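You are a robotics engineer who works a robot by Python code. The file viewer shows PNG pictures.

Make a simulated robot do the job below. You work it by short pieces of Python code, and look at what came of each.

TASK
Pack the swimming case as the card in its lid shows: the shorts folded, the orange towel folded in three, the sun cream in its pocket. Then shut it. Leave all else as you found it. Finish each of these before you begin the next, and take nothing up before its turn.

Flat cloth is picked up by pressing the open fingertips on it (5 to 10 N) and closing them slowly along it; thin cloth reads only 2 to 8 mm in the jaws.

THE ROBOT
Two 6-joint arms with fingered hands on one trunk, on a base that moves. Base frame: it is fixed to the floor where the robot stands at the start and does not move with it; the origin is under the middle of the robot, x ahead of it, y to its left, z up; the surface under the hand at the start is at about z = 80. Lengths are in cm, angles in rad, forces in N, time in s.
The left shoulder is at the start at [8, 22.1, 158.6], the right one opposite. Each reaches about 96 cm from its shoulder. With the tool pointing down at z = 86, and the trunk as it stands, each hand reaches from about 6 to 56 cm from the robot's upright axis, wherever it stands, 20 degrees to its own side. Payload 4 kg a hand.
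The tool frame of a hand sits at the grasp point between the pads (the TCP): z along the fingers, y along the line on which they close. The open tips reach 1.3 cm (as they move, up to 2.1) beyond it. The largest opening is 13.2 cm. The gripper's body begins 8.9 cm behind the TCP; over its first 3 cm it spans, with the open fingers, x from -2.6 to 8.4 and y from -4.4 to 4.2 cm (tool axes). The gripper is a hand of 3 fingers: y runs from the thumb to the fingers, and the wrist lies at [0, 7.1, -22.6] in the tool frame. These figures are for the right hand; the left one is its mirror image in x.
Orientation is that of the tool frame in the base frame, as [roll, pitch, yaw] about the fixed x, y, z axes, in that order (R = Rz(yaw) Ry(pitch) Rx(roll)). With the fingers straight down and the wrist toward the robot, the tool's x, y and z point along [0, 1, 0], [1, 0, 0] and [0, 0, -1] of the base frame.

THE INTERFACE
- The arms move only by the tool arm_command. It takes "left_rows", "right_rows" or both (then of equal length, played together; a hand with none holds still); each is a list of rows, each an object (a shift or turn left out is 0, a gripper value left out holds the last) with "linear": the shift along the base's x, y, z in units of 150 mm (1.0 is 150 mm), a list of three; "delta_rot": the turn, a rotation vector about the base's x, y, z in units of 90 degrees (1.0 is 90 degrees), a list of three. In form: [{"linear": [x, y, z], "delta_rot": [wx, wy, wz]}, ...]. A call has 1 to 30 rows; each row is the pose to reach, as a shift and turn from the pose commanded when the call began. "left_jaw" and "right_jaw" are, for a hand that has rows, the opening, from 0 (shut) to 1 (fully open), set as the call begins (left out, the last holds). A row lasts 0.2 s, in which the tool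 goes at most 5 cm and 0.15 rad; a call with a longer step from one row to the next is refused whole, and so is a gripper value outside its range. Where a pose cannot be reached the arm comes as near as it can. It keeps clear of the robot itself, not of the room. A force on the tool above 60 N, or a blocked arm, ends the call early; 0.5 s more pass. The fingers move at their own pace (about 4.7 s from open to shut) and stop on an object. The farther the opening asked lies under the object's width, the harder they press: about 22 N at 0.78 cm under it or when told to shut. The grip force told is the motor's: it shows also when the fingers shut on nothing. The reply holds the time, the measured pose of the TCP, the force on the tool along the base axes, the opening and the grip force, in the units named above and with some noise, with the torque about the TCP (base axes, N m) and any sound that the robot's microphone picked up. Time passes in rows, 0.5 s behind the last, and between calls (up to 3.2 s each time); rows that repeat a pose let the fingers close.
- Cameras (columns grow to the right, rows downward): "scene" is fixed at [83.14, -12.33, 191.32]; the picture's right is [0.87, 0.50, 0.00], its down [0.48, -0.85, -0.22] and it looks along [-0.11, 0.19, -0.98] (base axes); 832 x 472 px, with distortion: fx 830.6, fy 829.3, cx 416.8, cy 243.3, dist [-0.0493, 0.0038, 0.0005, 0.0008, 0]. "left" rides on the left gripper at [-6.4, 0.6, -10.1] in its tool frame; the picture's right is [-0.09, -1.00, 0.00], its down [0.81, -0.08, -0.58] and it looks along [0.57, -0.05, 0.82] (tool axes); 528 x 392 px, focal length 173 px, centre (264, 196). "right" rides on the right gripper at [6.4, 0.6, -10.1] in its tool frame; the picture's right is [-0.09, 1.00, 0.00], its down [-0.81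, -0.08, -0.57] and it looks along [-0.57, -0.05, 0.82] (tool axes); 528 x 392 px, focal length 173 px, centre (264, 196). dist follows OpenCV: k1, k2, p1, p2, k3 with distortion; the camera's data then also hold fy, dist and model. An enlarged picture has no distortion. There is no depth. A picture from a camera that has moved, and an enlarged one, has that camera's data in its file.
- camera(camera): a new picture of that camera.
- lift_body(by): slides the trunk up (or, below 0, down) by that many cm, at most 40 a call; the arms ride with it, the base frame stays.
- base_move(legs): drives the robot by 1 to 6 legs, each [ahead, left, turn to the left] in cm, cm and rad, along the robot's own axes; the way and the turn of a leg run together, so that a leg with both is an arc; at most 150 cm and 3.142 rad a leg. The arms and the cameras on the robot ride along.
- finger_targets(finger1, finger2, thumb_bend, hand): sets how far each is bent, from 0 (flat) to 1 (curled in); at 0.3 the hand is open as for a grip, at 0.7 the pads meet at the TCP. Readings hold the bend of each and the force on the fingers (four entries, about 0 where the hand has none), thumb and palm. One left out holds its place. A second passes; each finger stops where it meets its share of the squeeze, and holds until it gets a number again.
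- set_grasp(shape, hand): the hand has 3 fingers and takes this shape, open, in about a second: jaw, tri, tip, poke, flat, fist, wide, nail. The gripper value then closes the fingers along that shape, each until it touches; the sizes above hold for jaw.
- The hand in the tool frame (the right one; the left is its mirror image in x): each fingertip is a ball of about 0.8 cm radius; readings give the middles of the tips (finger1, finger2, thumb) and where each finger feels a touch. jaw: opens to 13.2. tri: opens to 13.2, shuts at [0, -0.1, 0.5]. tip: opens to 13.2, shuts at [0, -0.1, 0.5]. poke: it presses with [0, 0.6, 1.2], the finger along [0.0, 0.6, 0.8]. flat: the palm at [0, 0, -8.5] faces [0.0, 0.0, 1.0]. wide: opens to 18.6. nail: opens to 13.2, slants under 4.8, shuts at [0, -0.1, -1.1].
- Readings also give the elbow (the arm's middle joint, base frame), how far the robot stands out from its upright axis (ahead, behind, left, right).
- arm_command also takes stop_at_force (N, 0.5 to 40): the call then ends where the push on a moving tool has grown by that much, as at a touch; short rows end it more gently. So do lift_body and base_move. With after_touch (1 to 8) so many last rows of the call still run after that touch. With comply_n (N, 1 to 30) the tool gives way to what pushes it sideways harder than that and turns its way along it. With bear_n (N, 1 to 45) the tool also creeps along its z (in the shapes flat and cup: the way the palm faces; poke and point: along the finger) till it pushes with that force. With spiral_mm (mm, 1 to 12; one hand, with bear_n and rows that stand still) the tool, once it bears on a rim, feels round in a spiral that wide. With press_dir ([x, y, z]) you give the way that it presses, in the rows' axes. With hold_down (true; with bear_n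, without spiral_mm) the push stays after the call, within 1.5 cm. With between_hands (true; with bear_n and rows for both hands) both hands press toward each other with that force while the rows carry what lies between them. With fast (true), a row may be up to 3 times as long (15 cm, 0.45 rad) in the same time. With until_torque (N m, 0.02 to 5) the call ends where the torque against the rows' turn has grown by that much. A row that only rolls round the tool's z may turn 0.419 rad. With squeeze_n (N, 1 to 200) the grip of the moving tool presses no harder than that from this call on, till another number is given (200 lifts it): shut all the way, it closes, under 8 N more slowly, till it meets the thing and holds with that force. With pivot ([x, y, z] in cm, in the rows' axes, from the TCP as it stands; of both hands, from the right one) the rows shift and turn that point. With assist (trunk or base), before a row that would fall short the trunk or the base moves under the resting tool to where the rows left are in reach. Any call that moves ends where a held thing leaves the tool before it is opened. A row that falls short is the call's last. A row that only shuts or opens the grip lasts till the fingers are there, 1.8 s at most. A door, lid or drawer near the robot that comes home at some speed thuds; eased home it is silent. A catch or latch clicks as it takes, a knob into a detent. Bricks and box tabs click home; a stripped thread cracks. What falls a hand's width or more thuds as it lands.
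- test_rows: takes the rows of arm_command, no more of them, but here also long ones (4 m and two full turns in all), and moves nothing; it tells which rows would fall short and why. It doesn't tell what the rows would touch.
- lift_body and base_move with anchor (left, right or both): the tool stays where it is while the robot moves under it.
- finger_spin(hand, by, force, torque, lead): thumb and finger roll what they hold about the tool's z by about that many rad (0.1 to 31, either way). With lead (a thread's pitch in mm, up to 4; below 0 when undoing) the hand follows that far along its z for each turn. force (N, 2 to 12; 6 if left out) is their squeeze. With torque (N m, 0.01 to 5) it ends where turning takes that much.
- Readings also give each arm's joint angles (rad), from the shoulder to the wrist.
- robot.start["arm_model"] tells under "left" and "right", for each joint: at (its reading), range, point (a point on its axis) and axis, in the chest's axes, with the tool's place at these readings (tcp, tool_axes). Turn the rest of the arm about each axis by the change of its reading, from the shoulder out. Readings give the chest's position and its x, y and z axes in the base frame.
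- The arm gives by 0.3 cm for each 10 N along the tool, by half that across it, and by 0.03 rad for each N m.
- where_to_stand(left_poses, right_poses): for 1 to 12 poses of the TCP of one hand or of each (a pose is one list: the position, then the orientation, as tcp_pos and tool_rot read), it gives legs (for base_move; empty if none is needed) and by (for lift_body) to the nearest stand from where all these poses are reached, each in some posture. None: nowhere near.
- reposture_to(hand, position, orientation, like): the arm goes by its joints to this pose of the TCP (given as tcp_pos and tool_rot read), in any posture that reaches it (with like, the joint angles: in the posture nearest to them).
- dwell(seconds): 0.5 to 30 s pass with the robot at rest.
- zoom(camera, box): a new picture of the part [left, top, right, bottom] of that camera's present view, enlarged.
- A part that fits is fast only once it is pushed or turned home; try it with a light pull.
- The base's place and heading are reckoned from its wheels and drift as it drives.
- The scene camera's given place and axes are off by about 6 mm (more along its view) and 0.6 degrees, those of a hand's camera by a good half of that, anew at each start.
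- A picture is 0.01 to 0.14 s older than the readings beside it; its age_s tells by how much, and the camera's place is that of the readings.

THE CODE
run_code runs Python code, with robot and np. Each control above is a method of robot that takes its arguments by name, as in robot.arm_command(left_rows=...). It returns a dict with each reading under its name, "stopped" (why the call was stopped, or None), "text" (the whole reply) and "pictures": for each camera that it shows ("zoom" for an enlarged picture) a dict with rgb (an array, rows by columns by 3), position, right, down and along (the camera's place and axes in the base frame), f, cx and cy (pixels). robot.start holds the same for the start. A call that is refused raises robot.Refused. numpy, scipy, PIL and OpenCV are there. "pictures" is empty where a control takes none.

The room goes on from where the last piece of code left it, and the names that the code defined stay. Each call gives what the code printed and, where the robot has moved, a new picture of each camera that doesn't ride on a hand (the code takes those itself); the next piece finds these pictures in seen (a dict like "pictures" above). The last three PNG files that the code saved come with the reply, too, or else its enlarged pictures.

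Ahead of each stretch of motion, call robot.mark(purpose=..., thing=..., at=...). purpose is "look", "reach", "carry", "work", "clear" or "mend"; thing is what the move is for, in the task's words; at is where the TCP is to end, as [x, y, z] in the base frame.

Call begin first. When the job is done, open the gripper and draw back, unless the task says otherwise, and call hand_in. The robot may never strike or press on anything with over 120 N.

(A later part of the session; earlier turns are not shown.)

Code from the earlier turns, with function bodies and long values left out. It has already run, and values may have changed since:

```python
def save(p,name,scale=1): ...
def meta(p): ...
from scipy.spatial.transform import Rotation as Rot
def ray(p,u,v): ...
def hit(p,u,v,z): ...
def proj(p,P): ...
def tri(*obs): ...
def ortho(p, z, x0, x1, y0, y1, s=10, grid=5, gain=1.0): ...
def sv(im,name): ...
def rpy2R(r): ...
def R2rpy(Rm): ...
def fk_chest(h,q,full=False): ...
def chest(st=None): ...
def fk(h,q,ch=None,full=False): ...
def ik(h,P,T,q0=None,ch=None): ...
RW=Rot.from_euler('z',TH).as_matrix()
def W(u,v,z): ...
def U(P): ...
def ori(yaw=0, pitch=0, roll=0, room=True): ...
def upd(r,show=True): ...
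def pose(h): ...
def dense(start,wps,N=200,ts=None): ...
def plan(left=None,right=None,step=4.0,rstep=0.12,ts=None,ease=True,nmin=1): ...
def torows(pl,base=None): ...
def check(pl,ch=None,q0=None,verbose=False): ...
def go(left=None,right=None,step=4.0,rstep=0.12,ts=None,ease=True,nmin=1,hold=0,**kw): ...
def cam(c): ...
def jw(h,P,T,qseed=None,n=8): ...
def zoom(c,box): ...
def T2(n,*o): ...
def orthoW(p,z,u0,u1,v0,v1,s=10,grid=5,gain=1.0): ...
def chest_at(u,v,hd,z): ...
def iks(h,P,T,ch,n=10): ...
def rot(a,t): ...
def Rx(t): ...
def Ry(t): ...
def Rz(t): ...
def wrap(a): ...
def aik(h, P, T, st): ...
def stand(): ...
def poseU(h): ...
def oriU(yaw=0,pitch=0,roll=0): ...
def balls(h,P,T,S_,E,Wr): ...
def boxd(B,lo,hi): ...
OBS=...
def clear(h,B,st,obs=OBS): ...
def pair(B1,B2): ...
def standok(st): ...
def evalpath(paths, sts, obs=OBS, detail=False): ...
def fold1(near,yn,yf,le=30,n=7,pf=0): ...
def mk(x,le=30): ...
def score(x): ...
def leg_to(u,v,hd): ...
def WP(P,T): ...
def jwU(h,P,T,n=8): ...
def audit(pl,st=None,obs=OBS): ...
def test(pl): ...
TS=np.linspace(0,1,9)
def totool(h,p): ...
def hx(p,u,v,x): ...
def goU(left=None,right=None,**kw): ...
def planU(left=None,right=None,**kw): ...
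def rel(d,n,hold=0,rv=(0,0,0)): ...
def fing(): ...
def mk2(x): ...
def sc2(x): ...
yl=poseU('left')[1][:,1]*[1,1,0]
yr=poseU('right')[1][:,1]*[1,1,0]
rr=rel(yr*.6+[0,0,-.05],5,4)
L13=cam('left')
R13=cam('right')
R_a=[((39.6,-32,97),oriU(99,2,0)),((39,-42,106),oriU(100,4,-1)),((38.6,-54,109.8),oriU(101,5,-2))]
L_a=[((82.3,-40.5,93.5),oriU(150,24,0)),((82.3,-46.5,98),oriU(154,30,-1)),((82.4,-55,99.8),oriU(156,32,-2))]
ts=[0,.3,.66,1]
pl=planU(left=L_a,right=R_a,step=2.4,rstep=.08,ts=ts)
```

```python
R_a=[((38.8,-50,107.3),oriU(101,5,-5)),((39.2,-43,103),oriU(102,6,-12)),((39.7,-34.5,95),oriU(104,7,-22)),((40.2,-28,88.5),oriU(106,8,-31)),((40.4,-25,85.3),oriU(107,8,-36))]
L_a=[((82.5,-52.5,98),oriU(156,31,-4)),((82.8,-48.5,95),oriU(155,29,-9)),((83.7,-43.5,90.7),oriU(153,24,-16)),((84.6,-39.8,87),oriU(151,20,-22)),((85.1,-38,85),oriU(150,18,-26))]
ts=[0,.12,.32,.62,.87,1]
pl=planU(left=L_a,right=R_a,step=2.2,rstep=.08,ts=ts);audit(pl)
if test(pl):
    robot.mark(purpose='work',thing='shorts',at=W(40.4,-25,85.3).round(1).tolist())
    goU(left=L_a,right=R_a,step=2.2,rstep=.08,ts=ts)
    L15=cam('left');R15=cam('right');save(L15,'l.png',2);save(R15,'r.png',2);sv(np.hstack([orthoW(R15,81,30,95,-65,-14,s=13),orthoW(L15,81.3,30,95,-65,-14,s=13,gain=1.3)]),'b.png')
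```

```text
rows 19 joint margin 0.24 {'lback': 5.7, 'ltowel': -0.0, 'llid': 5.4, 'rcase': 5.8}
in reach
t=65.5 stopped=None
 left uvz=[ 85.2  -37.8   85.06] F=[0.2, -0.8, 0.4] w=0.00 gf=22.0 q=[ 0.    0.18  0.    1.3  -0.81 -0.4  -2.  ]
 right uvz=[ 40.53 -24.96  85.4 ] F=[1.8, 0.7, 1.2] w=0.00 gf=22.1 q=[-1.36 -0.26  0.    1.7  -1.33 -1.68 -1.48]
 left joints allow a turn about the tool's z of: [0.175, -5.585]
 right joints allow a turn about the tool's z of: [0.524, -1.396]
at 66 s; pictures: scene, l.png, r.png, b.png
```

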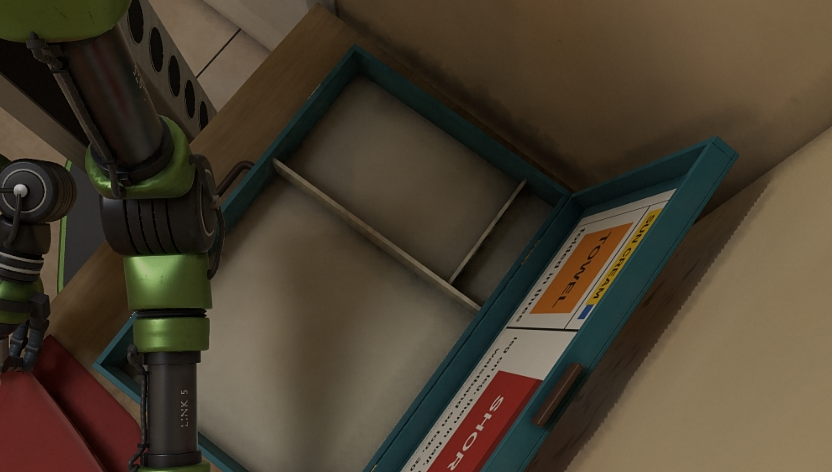

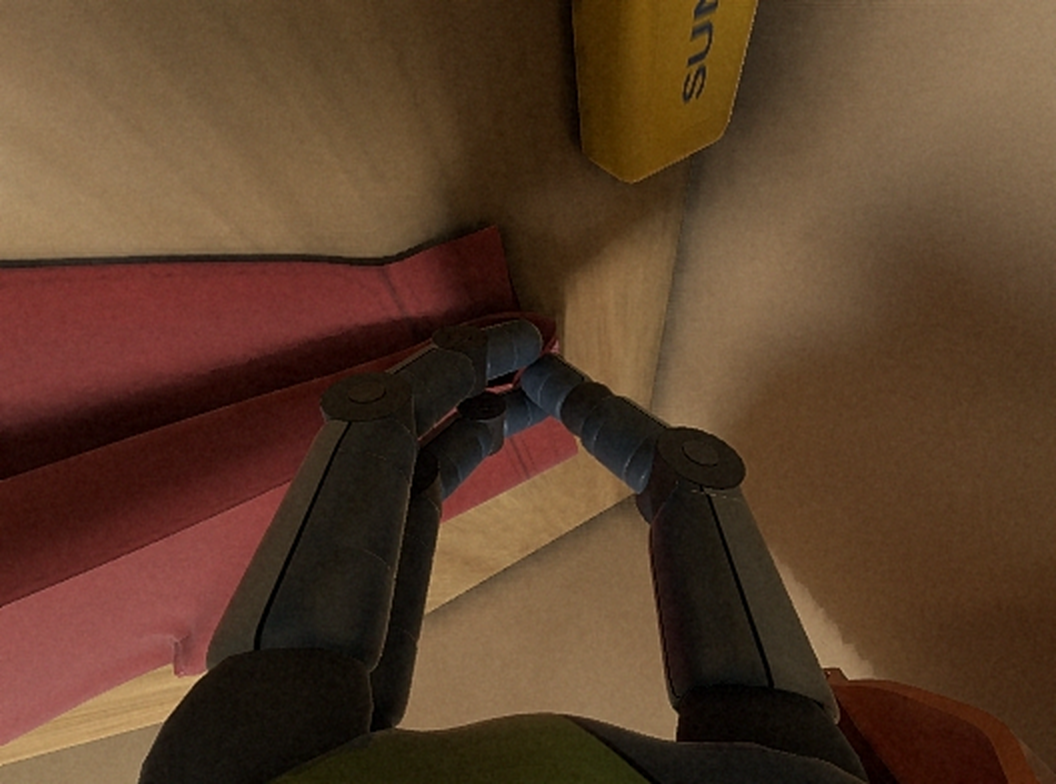

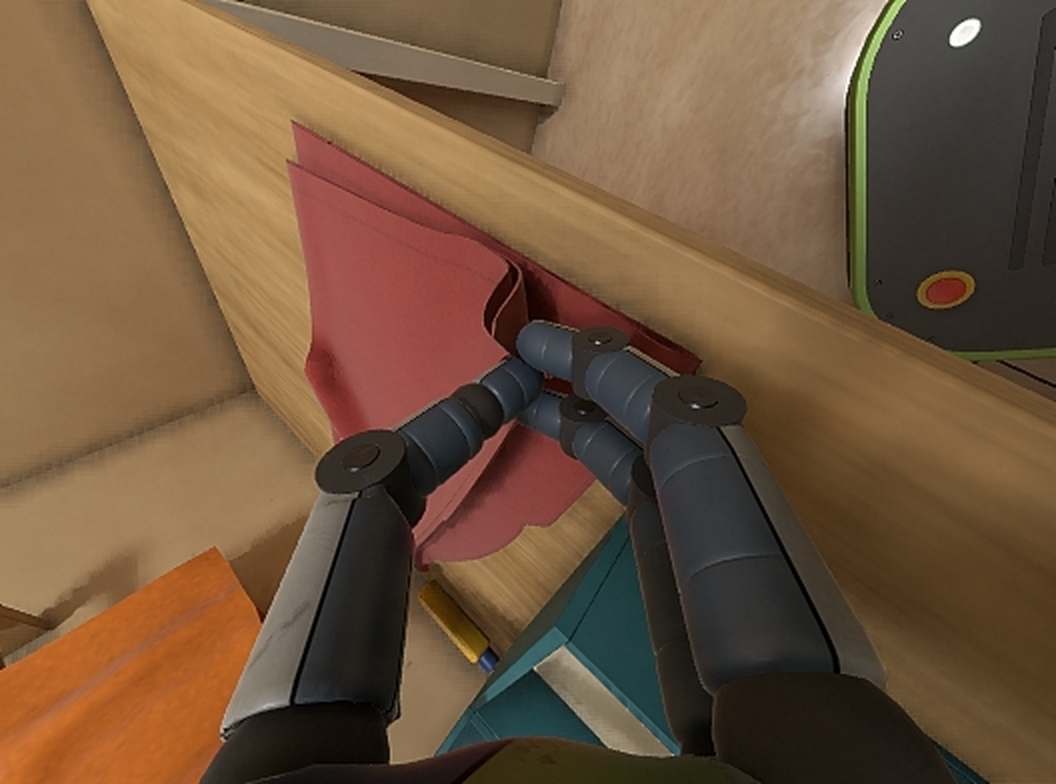

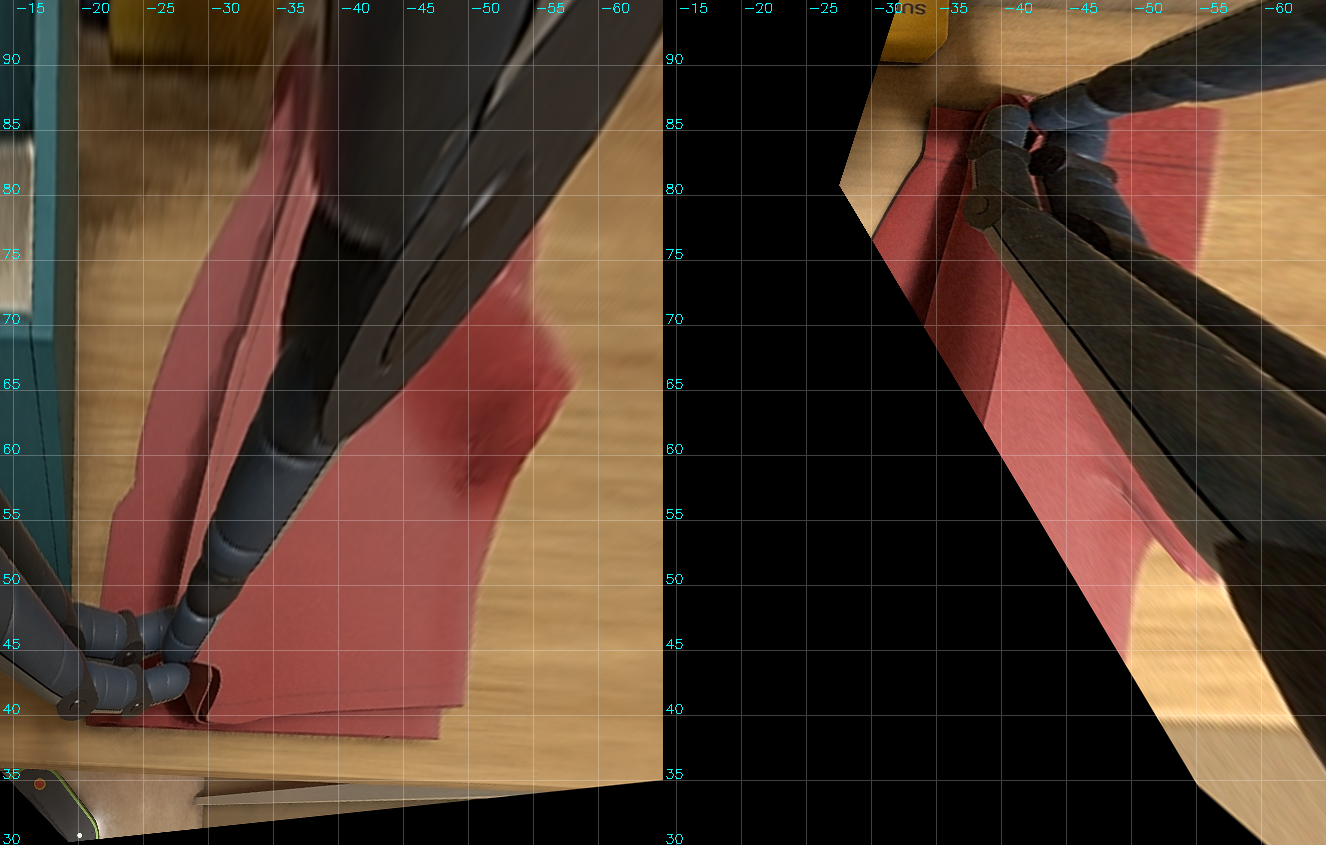

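```python
R_a=[((40.7,-22.0,82.9),oriU(108,8,-38))];L_a=[((85.9,-35.8,83.2),oriU(150,16,-30))]
pl=planU(left=L_a,right=R_a,step=1,rstep=.08);audit(pl)
if test(pl):
    robot.mark(purpose='work',thing='shorts',at=W(40.7,-22,82.9).round(1).tolist())
    goU(left=L_a,right=R_a,step=1,rstep=.08)
    L16=cam('left');R16=cam('right');save(L16,'l.png',2);save(R16,'r.png',2);sv(np.hstack([orthoW(R16,81,30,95,-65,-14,s=13),orthoW(L16,81.3,30,95,-65,-14,s=13,gain=1.3)]),'b.png')
```

```text
rows 5 joint margin 0.26 {'lback': 4.7, 'ltowel': 0.2, 'llid': 2.7, 'lcase': 3.7, 'rcase': 4.3}
in reach
t=67.3 stopped=None
 left uvz=[ 85.89 -35.76  83.22] F=[-0.1, -0.6, 0.8] w=0.00 gf=22.2 q=[ 0.08  0.15  0.    1.27 -0.68 -0.26 -2.08]
 right uvz=[ 40.74 -21.92  82.85] F=[2.9, -0.4, 1.8] w=0.00 gf=22.3 q=[-1.46 -0.19  0.    1.55 -1.32 -1.75 -1.4 ]
 left joints allow a turn about the tool's z of: [0.0, -5.76]
 right joints allow a turn about the tool's z of: [0.349, -1.396]
at 67 s; pictures: scene, l.png, r.png, b.png
```

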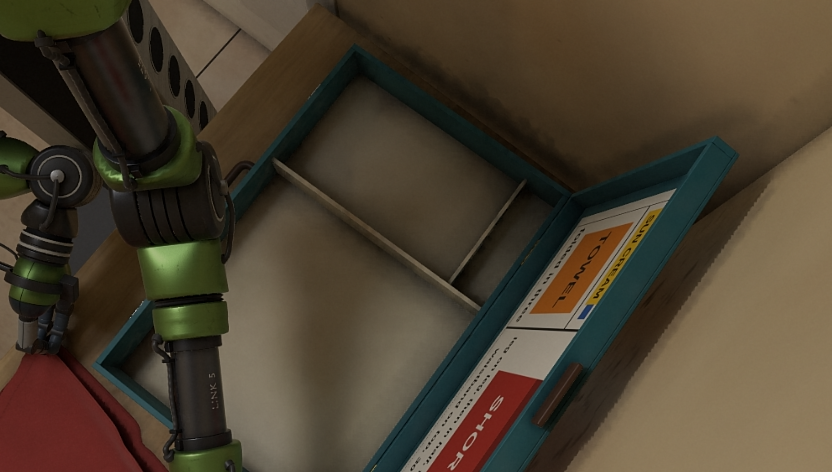

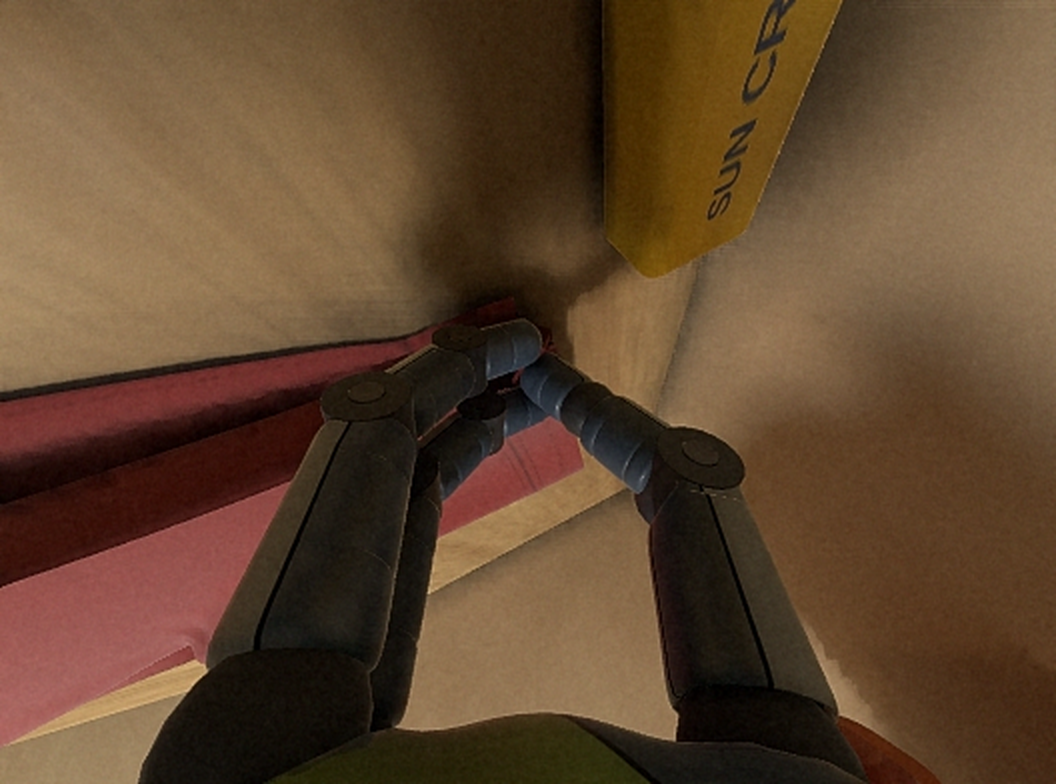

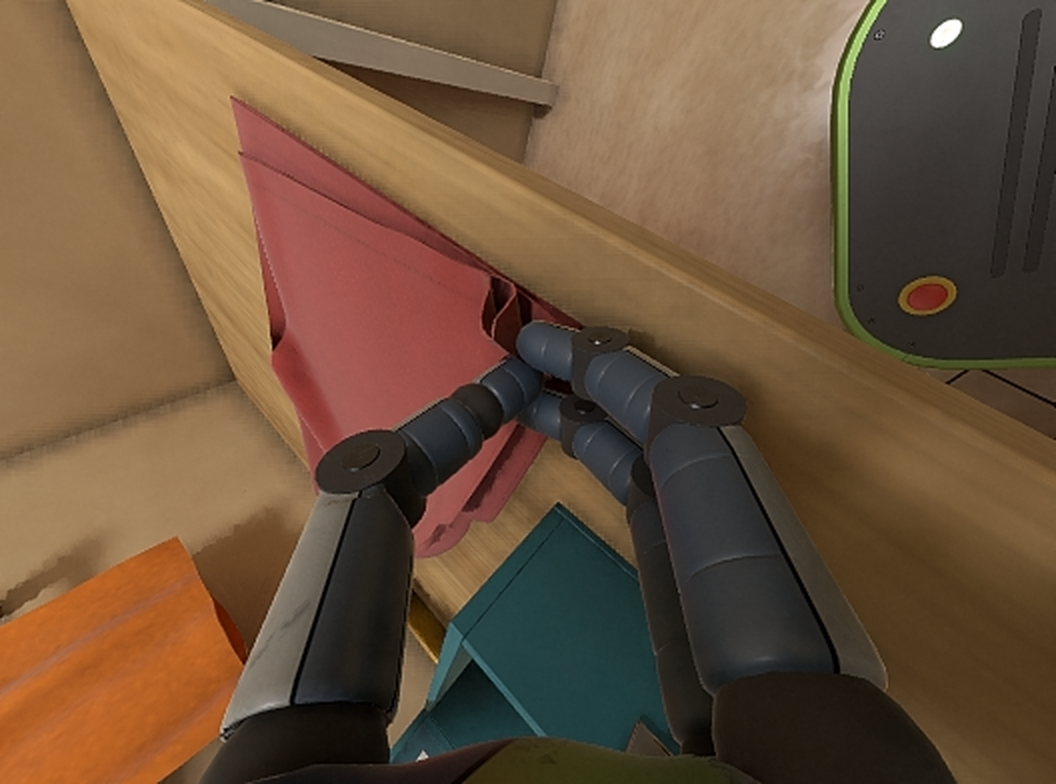

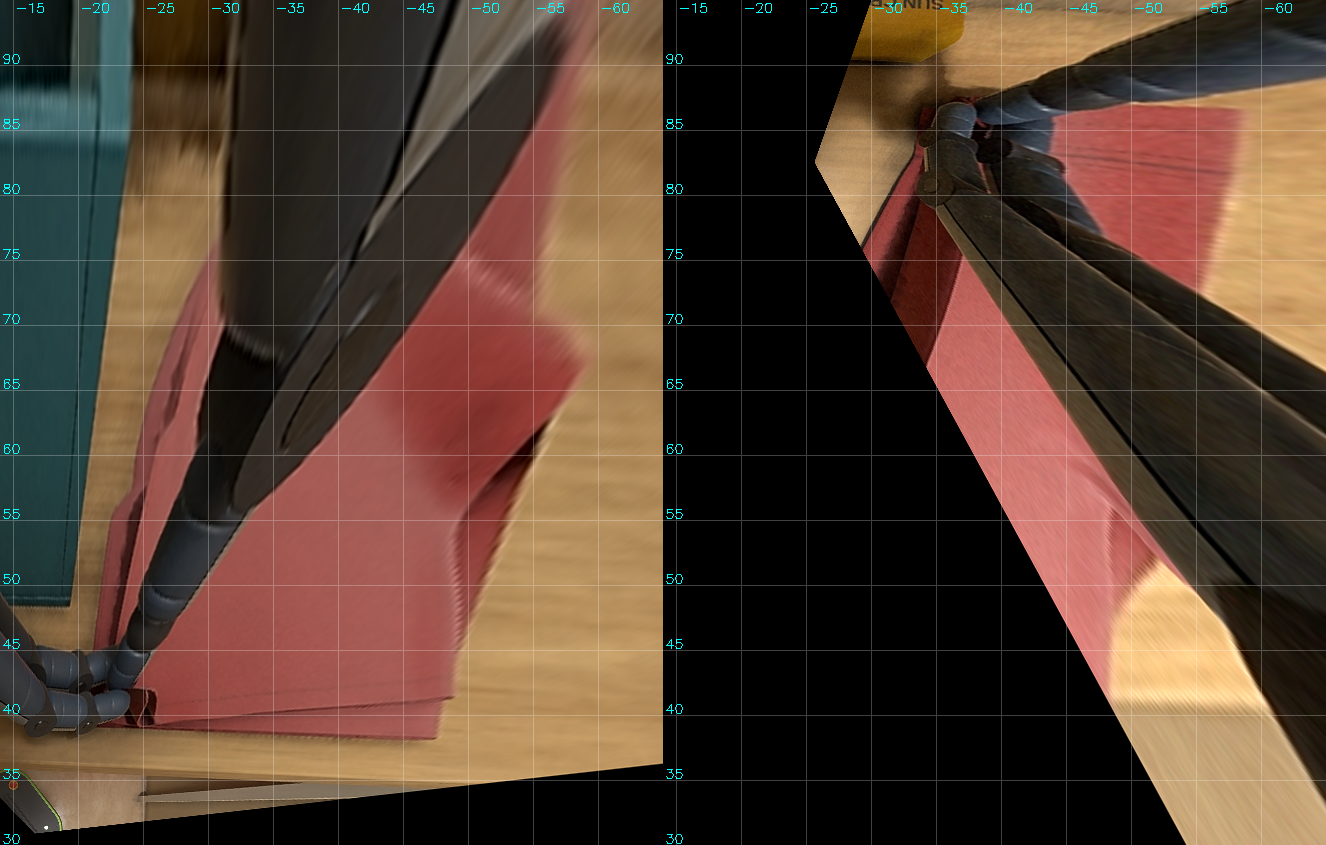

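```python
R_a=[((40.7,-21.6,83.6),oriU(108,8,-36)),((40.2,-18.5,84.2),oriU(108,8,-28)),((39,-19,90),oriU(108,8,-14)),((38,-24,97),oriU(104,8,-2))]
L_a=[((85.9,-35.6,83.9),oriU(150,16,-29)),((85.3,-33.8,85.6),oriU(151,16,-24)),((81,-33.5,91),oriU(156,14,-12)),((72,-35,99),oriU(168,8,0))]
ts=[0,.3,.48,.74,1]
D=planU(left=L_a,right=R_a,step=2.5,rstep=.1,ts=ts);
a=planU(left=L_a[:1],right=R_a[:1],nmin=5)
b=planU(left=L_a,right=R_a,step=2.2,rstep=.09,ts=[0,.05,.3,.62,1])
pl={h:(np.vstack([a[h][0],b[h][0][1:]]),Rot.concatenate([a[h][1],b[h][1][1:]])) for h in a}
audit(pl);print([U(p).round(1).tolist() for p in pl['right'][0]])
if test(pl):
    robot.mark(purpose='clear',thing='shorts',at=W(38,-24,97).round(1).tolist())
    upd(robot.arm_command(**torows(pl),left_jaw=.22,right_jaw=.22))
    L17=cam('left');R17=cam('right');save(L17,'l.png',2);save(R17,'r.png',2);sv(np.hstack([orthoW(R17,81,30,95,-65,-14,s=13),orthoW(L17,81.3,30,95,-65,-14,s=13,gain=1.3)]),'b.png')
```

```text
rows 16 joint margin 0.21 {'lback': 4.7, 'ltowel': -0.6, 'llid': 1.4, 'lcase': 3.7, 'lbody': 5.0, 'rcase': 4.3, 'rbody': 3.8}
[[40.7, -21.9, 82.9], [40.7, -21.8, 83.1], [40.7, -21.7, 83.3], [40.7, -21.6, 83.5], [40.7, -21.6, 83.6], [40.4, -19.3, 84.0], [40.1, -18.5, 84.6], [39.7, -18.6, 86.4], [39.3, -18.8, 88.4], [39.0, -19.0, 90.1], [38.7, -19.5, 91.6], [38.5, -20.3, 92.9], [38.3, -21.3, 94.2], [38.2, -22.3, 95.3], [38.1, -23.4, 96.5], [38.0, -24.0, 97.0]]
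in reach
t=71.1 stopped=None
 left uvz=[ 71.98 -35.06  99.03] F=[1.0, 0.5, -0.2] w=2.92 gf=0.0 q=[-0.28  0.25  0.    1.77 -0.69 -1.5  -2.31]
 right uvz=[ 37.89 -24.07  96.98] F=[0.0, 0.1, 0.2] w=2.88 gf=0.0 q=[-1.   -0.37  0.    2.37 -0.74 -1.68 -1.89]
 left joints allow a turn about the tool's z of: [0.698, -0.873]
 right joints allow a turn about the tool's z of: [0.349, -1.047]
at 71 s; pictures: scene, l.png, r.png, b.png
```

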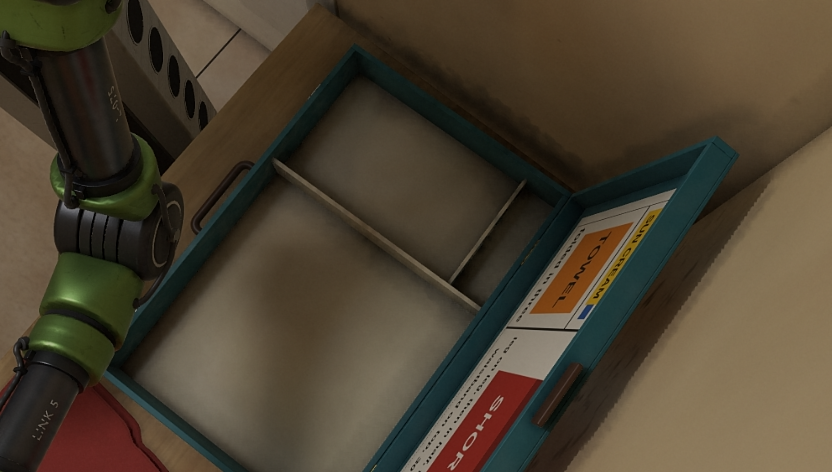

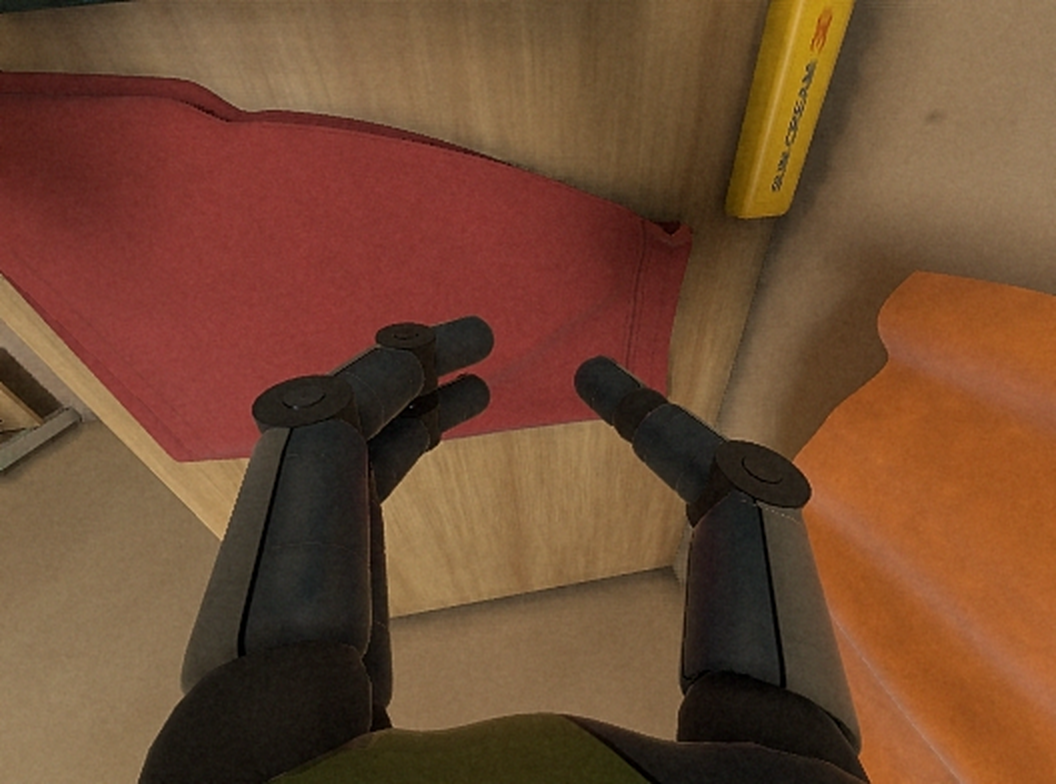

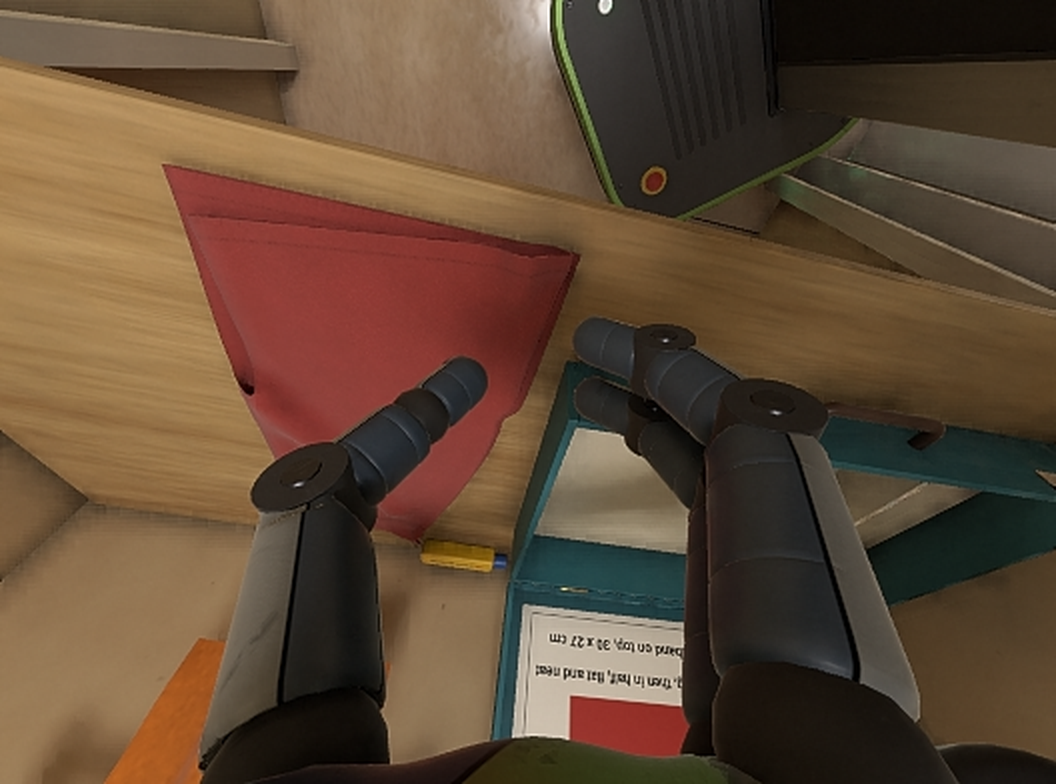

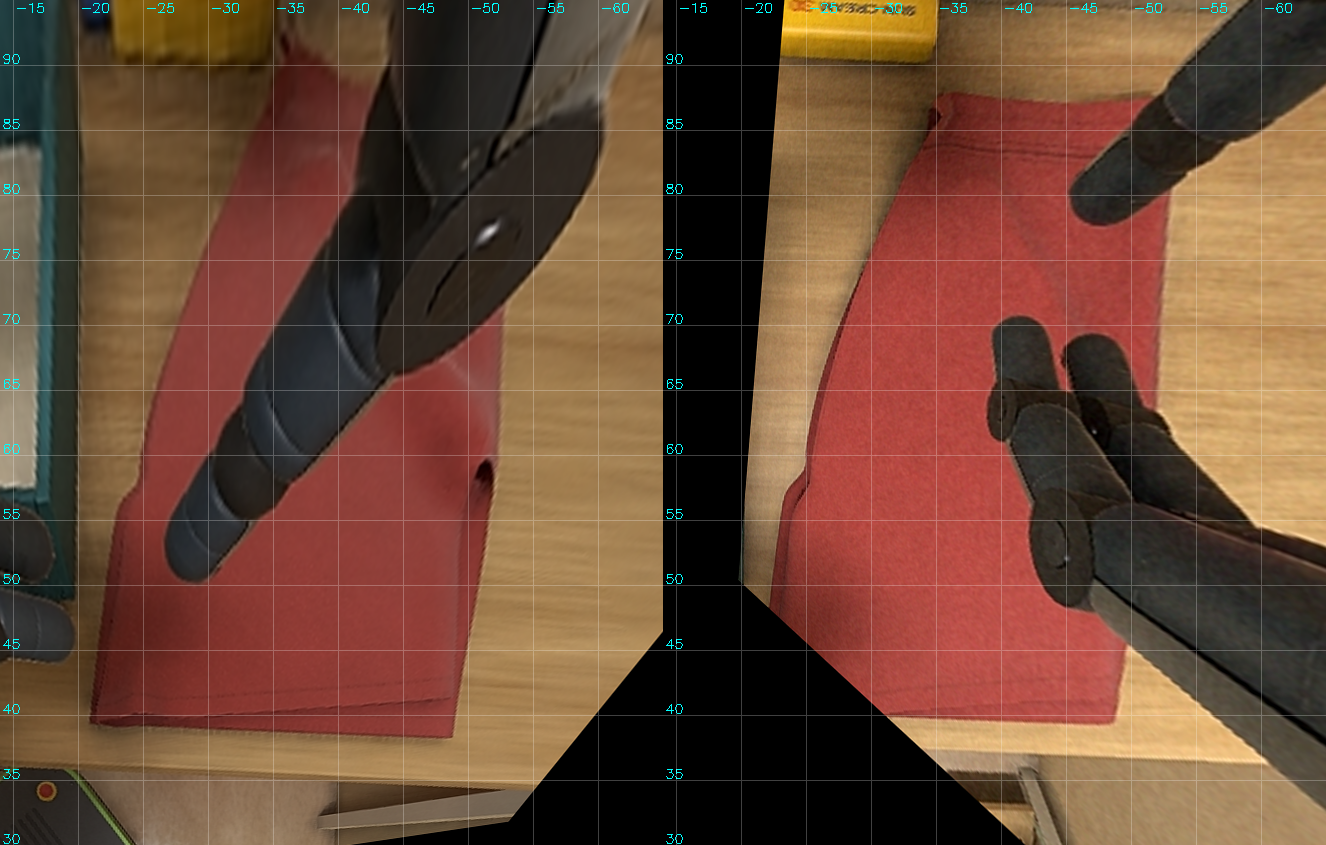

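```python
OB2={k:v for k,v in OBS.items() if k not in('case','lid')}
OB2.update({'caseR':((47.5,-20.5,70),(83,-19.3,87.5)),'caseF':((47.5,-20.5,70),(48.7,34,87.5)),'caseB':((82,-20.5,70),(84,34,88)),'div':((48,13.7,70),(82,14.6,86)),'lid1':((84,-20.5,87),(95,34,97)),'lid2':((86,-20.5,97),(95,34,109)),'lid3':((88,-20.5,109),(95,34,123))})
def pth(dv=0):
    Ls=[((64.2,-27.7,82),oriU(-10)),((64,-27.5,100),oriU(-8,30)),((66,-20,114),oriU(-5,50)),((74,6,114),oriU(0,50)),((76,7,106),oriU(0,45)),((66,7.5,94),oriU(0,35)),((56,8,83.5),oriU(0,32))]
    Rs=[((62.3,-49.5,82),oriU(-4)),((62.3,-49.5,100),oriU(-4,30)),((65,-42,114),oriU(-3,50)),((74,-16,114),oriU(0,50)),((76,-15,106),oriU(0,45)),((66,-14.5,94),oriU(0,35)),((56,-14,83.5),oriU(0,32))]
    return {'left':[(np.array(p,float),T) for p,T in Ls],'right':[(np.array(p,float),T) for p,T in Rs]}
for st in[(20,-21,0,158.5),(14,-21,0,158.5),(8,-21,0,158.5),(14,-17,0,158.5),(20,-17,-5,158.5)]:
    jm,cl,br=evalpath(pth(),[st]*7,OB2,detail=True);print(st,round(jm,2),{k:float(round(v,1)) for k,v in cl.items() if v<4},[b[5] if b else None for b in br['left']],[b[5] if b else None for b in br['right']])
```

```text
(20, -21, 0, 158.5) -0.51 {'lcaseF': 0.4, 'ldiv': 3.1, 'lbody': 3.9, 'rcaseR': 2.7, 'rcaseF': 0.4, 'rbody': 3.1} [None, -1.91, -1.97, -1.9, -1.77, -1.64, -1.36] [-1.81, -1.92, -1.87, -1.89, -1.73, -1.59, -1.32]
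(14, -21, 0, 158.5) -0.87 {'lcaseF': 0.4, 'ldiv': 3.1, 'lbody': 2.8, 'rcaseR': 2.7, 'rcaseF': 0.4, 'rbody': 2.9} [None, -1.87, -1.94, -1.88, -1.74, -1.64, -1.38] [-1.58, -1.93, -1.89, -1.83, -1.67, -1.56, -1.3]
(8, -21, 0, 158.5) -1.25 {'lcaseF': 0.4, 'ldiv': 3.1, 'lbody': 3.0, 'rcaseR': 2.7, 'rcaseF': 0.4, 'rbody': 2.3} [None, -1.81, -1.9, -1.83, -1.68, -1.61, -1.38] [None, -1.91, -1.89, -1.76, -1.58, -1.49, -1.25]
(14, -17, 0, 158.5) -1.03 {'lcaseF': 0.4, 'ldiv': 3.1, 'lbody': 2.2, 'rcaseR': 2.7, 'rcaseF': 0.4, 'rbody': 3.5} [None, -1.84, -1.94, -1.88, -1.74, -1.64, -1.38] [None, -1.92, -1.9, -1.85, -1.69, -1.59, -1.33]
(20, -17, -5, 158.5) -0.54 {'lcaseF': 0.4, 'ldiv': 3.1, 'lbody': 3.0, 'rcaseR': 2.7, 'rcaseF': 0.4, 'rbody': 3.1} [None, -1.89, -1.98, -1.9, -1.77, -1.63, -1.34] [-1.75, -1.92, -1.89, -1.88, -1.73, -1.6, -1.34]
at 71 s; pictures: none, as the robot has not moved
```

```python
for st in[(26,-21,0,158.5),(29,-21,0,158.5),(26,-21,0,155),(29,-19,0,158.5)]:
    jm,cl,br=evalpath(pth(),[st]*7,OB2,detail=True);print(st,round(jm,2),{k:float(round(v,1)) for k,v in cl.items() if v<4},[b[5] if b else None for b in br['left']],[b[5] if b else None for b in br['right']],br['left'][0])
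def relpose(P,T,st_from,st_to):
    # pose given at stand st_from -> same pose relative to the robot at stand st_to
    H=Rz(np.radians(st_to[2]-st_from[2]));o1=np.array([st_from[0],st_from[1],st_from[3]]);o2=np.array([st_to[0],st_to[1],st_to[3]])
    return o2+H@(np.array(P,float)-o1),H@T
st2=(28,-20,0,158.5);s0=stand()
for h,P,T in[('left',(64,-27,96),oriU(-10,20)),('right',(62,-49,96),oriU(-4,20))]:
    p,t=relpose(P,T,st2,(s0[0],s0[1],s0[2],158.5));print(h,p.round(1),[a[0].round(2) for a in aik(h,p,t,(s0[0],s0[1],s0[2],158.5))])
```

```text
(26, -21, 0, 158.5) -0.11 {'lcaseF': 0.4, 'ldiv': 3.1, 'lbody': 0.2, 'rcaseR': 2.7, 'rcaseF': 0.4, 'rbody': 2.9} [-1.54, -1.92, -1.99, -1.89, -1.77, -1.61, -1.31] [-1.87, -1.88, -1.8, -1.93, -1.77, -1.61, -1.32] [-0.68, 0.55, 0.0, 0.35, 0.31, -1.54, 0.39]
(29, -21, 0, 158.5) 0.01 {'lcaseF': 0.4, 'ldiv': 3.1, 'lbody': -1.9, 'rcaseR': 2.7, 'rcaseF': 0.4, 'rbody': 0.1} [-1.65, -1.92, -1.99, -1.88, -1.76, -1.59, -1.27] [-1.88, -1.86, -1.75, -1.94, -1.79, -1.61, -1.31] [-0.72, 0.39, 0.0, 0.64, 0.34, -1.65, 0.46]
(26, -21, 0, 155) -0.09 {'lcaseF': 0.4, 'ldiv': 3.1, 'lbody': -1.3, 'rcaseR': 2.7, 'rcaseF': 0.4, 'rbody': 3.2} [-1.78, -2.02, -2.1, -2.01, -1.88, -1.71, -1.4] [-1.99, -1.99, -1.93, -2.03, -1.87, -1.71, -1.43] [-0.68, 0.39, 0.0, 0.77, 0.32, -1.78, 0.47]
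(29, -19, 0, 158.5) 0.0 {'lcaseF': 0.4, 'ldiv': 3.1, 'lbody': -2.6, 'rcaseR': 2.7, 'rcaseF': 0.4, 'rbody': 0.5} [-1.59, -1.91, -2.01, -1.87, -1.76, -1.59, -1.27] [-1.87, -1.86, -1.76, -1.94, -1.79, -1.61, -1.31] [-0.75, 0.47, 0.0, 0.51, 0.36, -1.59, 0.47]
left [ 39.2 -31.3  96. ] [array([-0.84,  0.06,  0.  ,  1.58,  0.19, -1.94,  0.73]), array([-0.84,  0.06,  0.  ,  1.58, -2.95,  1.94, -2.41])]
right [ 20.6 -43.1  96. ] [array([ 0.28, -0.33,  0.  ,  1.95, -0.06, -1.96, -0.23]), array([ 0.28, -0.33,  0.  ,  1.95,  3.09,  1.96,  2.91])]
at 71 s; pictures: none, as the robot has not moved
```

```python
def pth():
    Ls=[((64.2,-27.7,82),oriU(-10)),((64,-27.5,90),oriU(-9,16)),((64,-27.5,100),oriU(-8,36)),((68,-27.5,114),oriU(-5,58)),((68,7,114),oriU(-5,58)),((76,7,106),oriU(0,45)),((66,7.5,94),oriU(0,35)),((56,8,83.5),oriU(0,32))]
    Rs=[((62.3,-49.5,82),oriU(-4)),((62.3,-49.5,90),oriU(-4,16)),((62.3,-49.5,100),oriU(-4,36)),((68,-49.5,114),oriU(-3,58)),((68,-15,114),oriU(-3,58)),((76,-15,106),oriU(0,45)),((66,-14.5,94),oriU(0,35)),((56,-14,83.5),oriU(0,32))]
    return {'left':[(np.array(p,float),T) for p,T in Ls],'right':[(np.array(p,float),T) for p,T in Rs]}
for u,v in[(22,-37),(25,-37),(28,-37)]:
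    jm,cl,br=evalpath(pth(),[(u,v,0,158.5)]*4+[(u,v+34.5,0,158.5)]*4,OB2,detail=True);print(u,v,round(jm,2),{k:float(round(v,1)) for k,v in cl.items() if v<4},[b[5] if b else None for b in br['left']],[b[5] if b else None for b in br['right']],br['left'][0])
st2=(24,-37,0,158.5)
for h,P,T in[('left',(62,-27,93),oriU(-10,20)),('right',(60,-49,93),oriU(-4,20))]:
    p,t=relpose(P,T,st2,(s0[0],s0[1],s0[2],158.5));print(h,p.round(1),[a[0].round(2) for a in aik(h,p,t,(s0[0],s0[1],s0[2],158.5))])
```

```text
22 -37 0.12 {'lcaseF': 0.4, 'ldiv': 3.1, 'rcaseR': 2.7, 'rcaseF': 0.4} [-1.78, -1.89, -1.82, -1.74, -1.74, -1.77, -1.63, -1.34] [-1.81, -1.86, -1.75, -1.68, -1.68, -1.77, -1.63, -1.34] [-0.32, 0.3, 0.0, 0.78, 0.1, -1.78, 0.14]
25 -37 0.12 {'lcaseF': 0.4, 'ldiv': 3.1, 'rcaseR': 2.7, 'rcaseF': 0.4} [-1.82, -1.89, -1.81, -1.73, -1.73, -1.78, -1.62, -1.32] [-1.83, -1.85, -1.73, -1.66, -1.66, -1.78, -1.62, -1.32] [-0.35, 0.2, 0.0, 0.93, 0.11, -1.82, 0.16]
28 -37 0.12 {'lwallL': 3.5, 'lcaseF': 0.4, 'ldiv': 3.1, 'rcaseR': 2.7, 'rcaseF': 0.4} [-1.85, -1.88, -1.79, -1.73, -1.73, -1.78, -1.61, -1.29] [-1.84, -1.84, -1.7, -1.63, -1.63, -1.77, -1.6, -1.29] [-0.38, 0.11, 0.0, 1.05, 0.13, -1.85, 0.19]
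left [ 53.9 -22.5  93. ] [array([-0.43, -0.17,  0.  ,  1.72,  0.04, -1.91,  0.28]), array([-0.43, -0.17,  0.  ,  1.72, -3.1 ,  1.91, -2.86])]
right [ 35.3 -34.3  93. ] [array([-0.35, -0.25,  0.  ,  1.8 ,  0.17, -1.86,  0.43]), array([-0.35, -0.25,  0.  ,  1.8 , -2.97,  1.86, -2.71])]
at 71 s; pictures: none, as the robot has not moved
```

```python
robot.mark(purpose='reach',thing='shorts',at=W(60,-49,93).round(1).tolist())
upd(robot.lift_body(by=14));s0=stand();st2=(24,-37,0,s0[3])
lw=jwU('left',*relpose((62,-27,93),oriU(-10,20),st2,s0));rw=jwU('right',*relpose((60,-49,93),oriU(-4,20),st2,s0))
print([U(w[0]).round(0).tolist() for w in lw]);print([U(w[0]).round(0).tolist() for w in rw])
pl=plan(left=lw,right=rw,ts=TS,rstep=.14);audit(pl,obs=OB2);ok=test(pl)
```

```text
t=73.5 stopped=None
 left uvz=[ 72.04 -35.14 112.99] F=[0.7, 0.2, -0.4] w=2.92 gf=0.1 q=[-0.28  0.25  0.    1.77 -0.69 -1.5  -2.31]
 right uvz=[ 37.92 -24.14 110.94] F=[0.5, 0.2, 0.2] w=2.88 gf=0.1 q=[-1.   -0.37  0.    2.37 -0.74 -1.68 -1.89]
left goal q [-0.43 -0.17  0.    1.72  0.04 -1.91  0.28] margin 0.1
right goal q [-0.35 -0.25  0.    1.79  0.17 -1.86  0.43] margin 0.15
[[68.0, -36.0, 109.0], [64.0, -37.0, 107.0], [61.0, -37.0, 104.0], [59.0, -36.0, 102.0], [57.0, -34.0, 100.0], [56.0, -31.0, 97.0], [55.0, -27.0, 95.0], [54.0, -22.0, 93.0]]
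[[40.0, -24.0, 108.0], [41.0, -24.0, 106.0], [42.0, -25.0, 104.0], [43.0, -27.0, 102.0], [42.0, -29.0, 100.0], [41.0, -32.0, 98.0], [38.0, -33.0, 95.0], [35.0, -34.0, 93.0]]
rows 22 joint margin 0.1 {'lcaseR': 4.5, 'lbody': 4.9, 'rbody': 4.3, 'pair': 3.9}
in reach
at 74 s; pictures: scene
```

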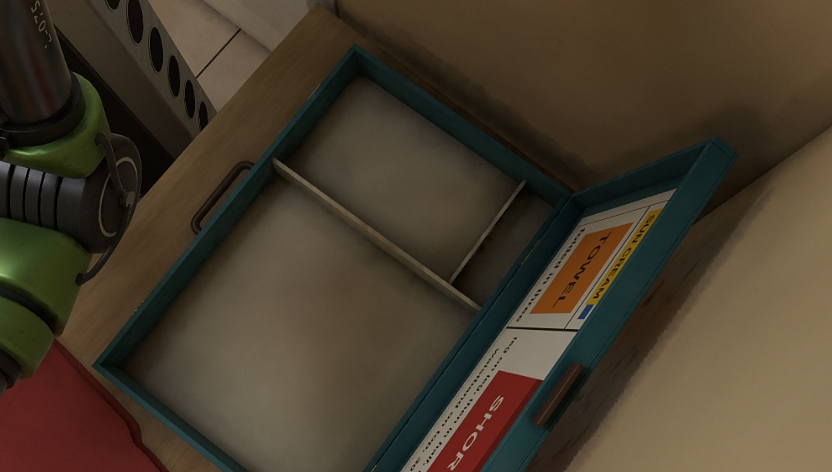

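```python
go(left=lw,right=rw,ts=TS,rstep=.14,left_jaw=.42,right_jaw=.42)
lg=leg_to(24,-37,0);print(lg)
upd(robot.base_move(legs=[lg]));print(np.round(stand(),2))
L18=cam('left');R18=cam('right');save(L18,'l.png',2);save(R18,'r.png',2);sv(np.hstack([orthoW(R18,81,30,95,-65,-14,s=13),orthoW(L18,81,30,95,-65,-14,s=13,gain=1.3)]),'b.png')
```

```text
t=79.3 stopped=None
 left uvz=[ 53.8  -22.42  93.  ] F=[0.2, 0.1, 1.0] w=5.50 gf=0.1 q=[-0.44 -0.16  0.    1.72  0.04 -1.92  0.3 ]
 right uvz=[ 35.25 -34.27  93.08] F=[0.8, 0.4, 1.5] w=5.46 gf=0.0 q=[-0.34 -0.25  0.    1.8   0.16 -1.86  0.43]
 left joints allow a turn about the tool's z of: [3.316, -2.443]
 right joints allow a turn about the tool's z of: [2.269, -3.491]
[18.720667496346756, -35.20902233957882, 0.9130629401163799]
t=82.5 stopped=None
 left uvz=[ 61.7  -27.69  92.98] F=[-0.9, -0.3, 0.5] w=5.50 gf=0.1 q=[-0.44 -0.16  0.    1.72  0.04 -1.92  0.3 ]
 right uvz=[ 59.97 -49.6   93.02] F=[-0.1, 0.5, 0.8] w=5.46 gf=0.1 q=[-0.34 -0.25  0.    1.8   0.16 -1.86  0.43]
[ 23.87 -38.     0.91 158.54]
at 83 s; pictures: scene, l.png, r.png, b.png
```

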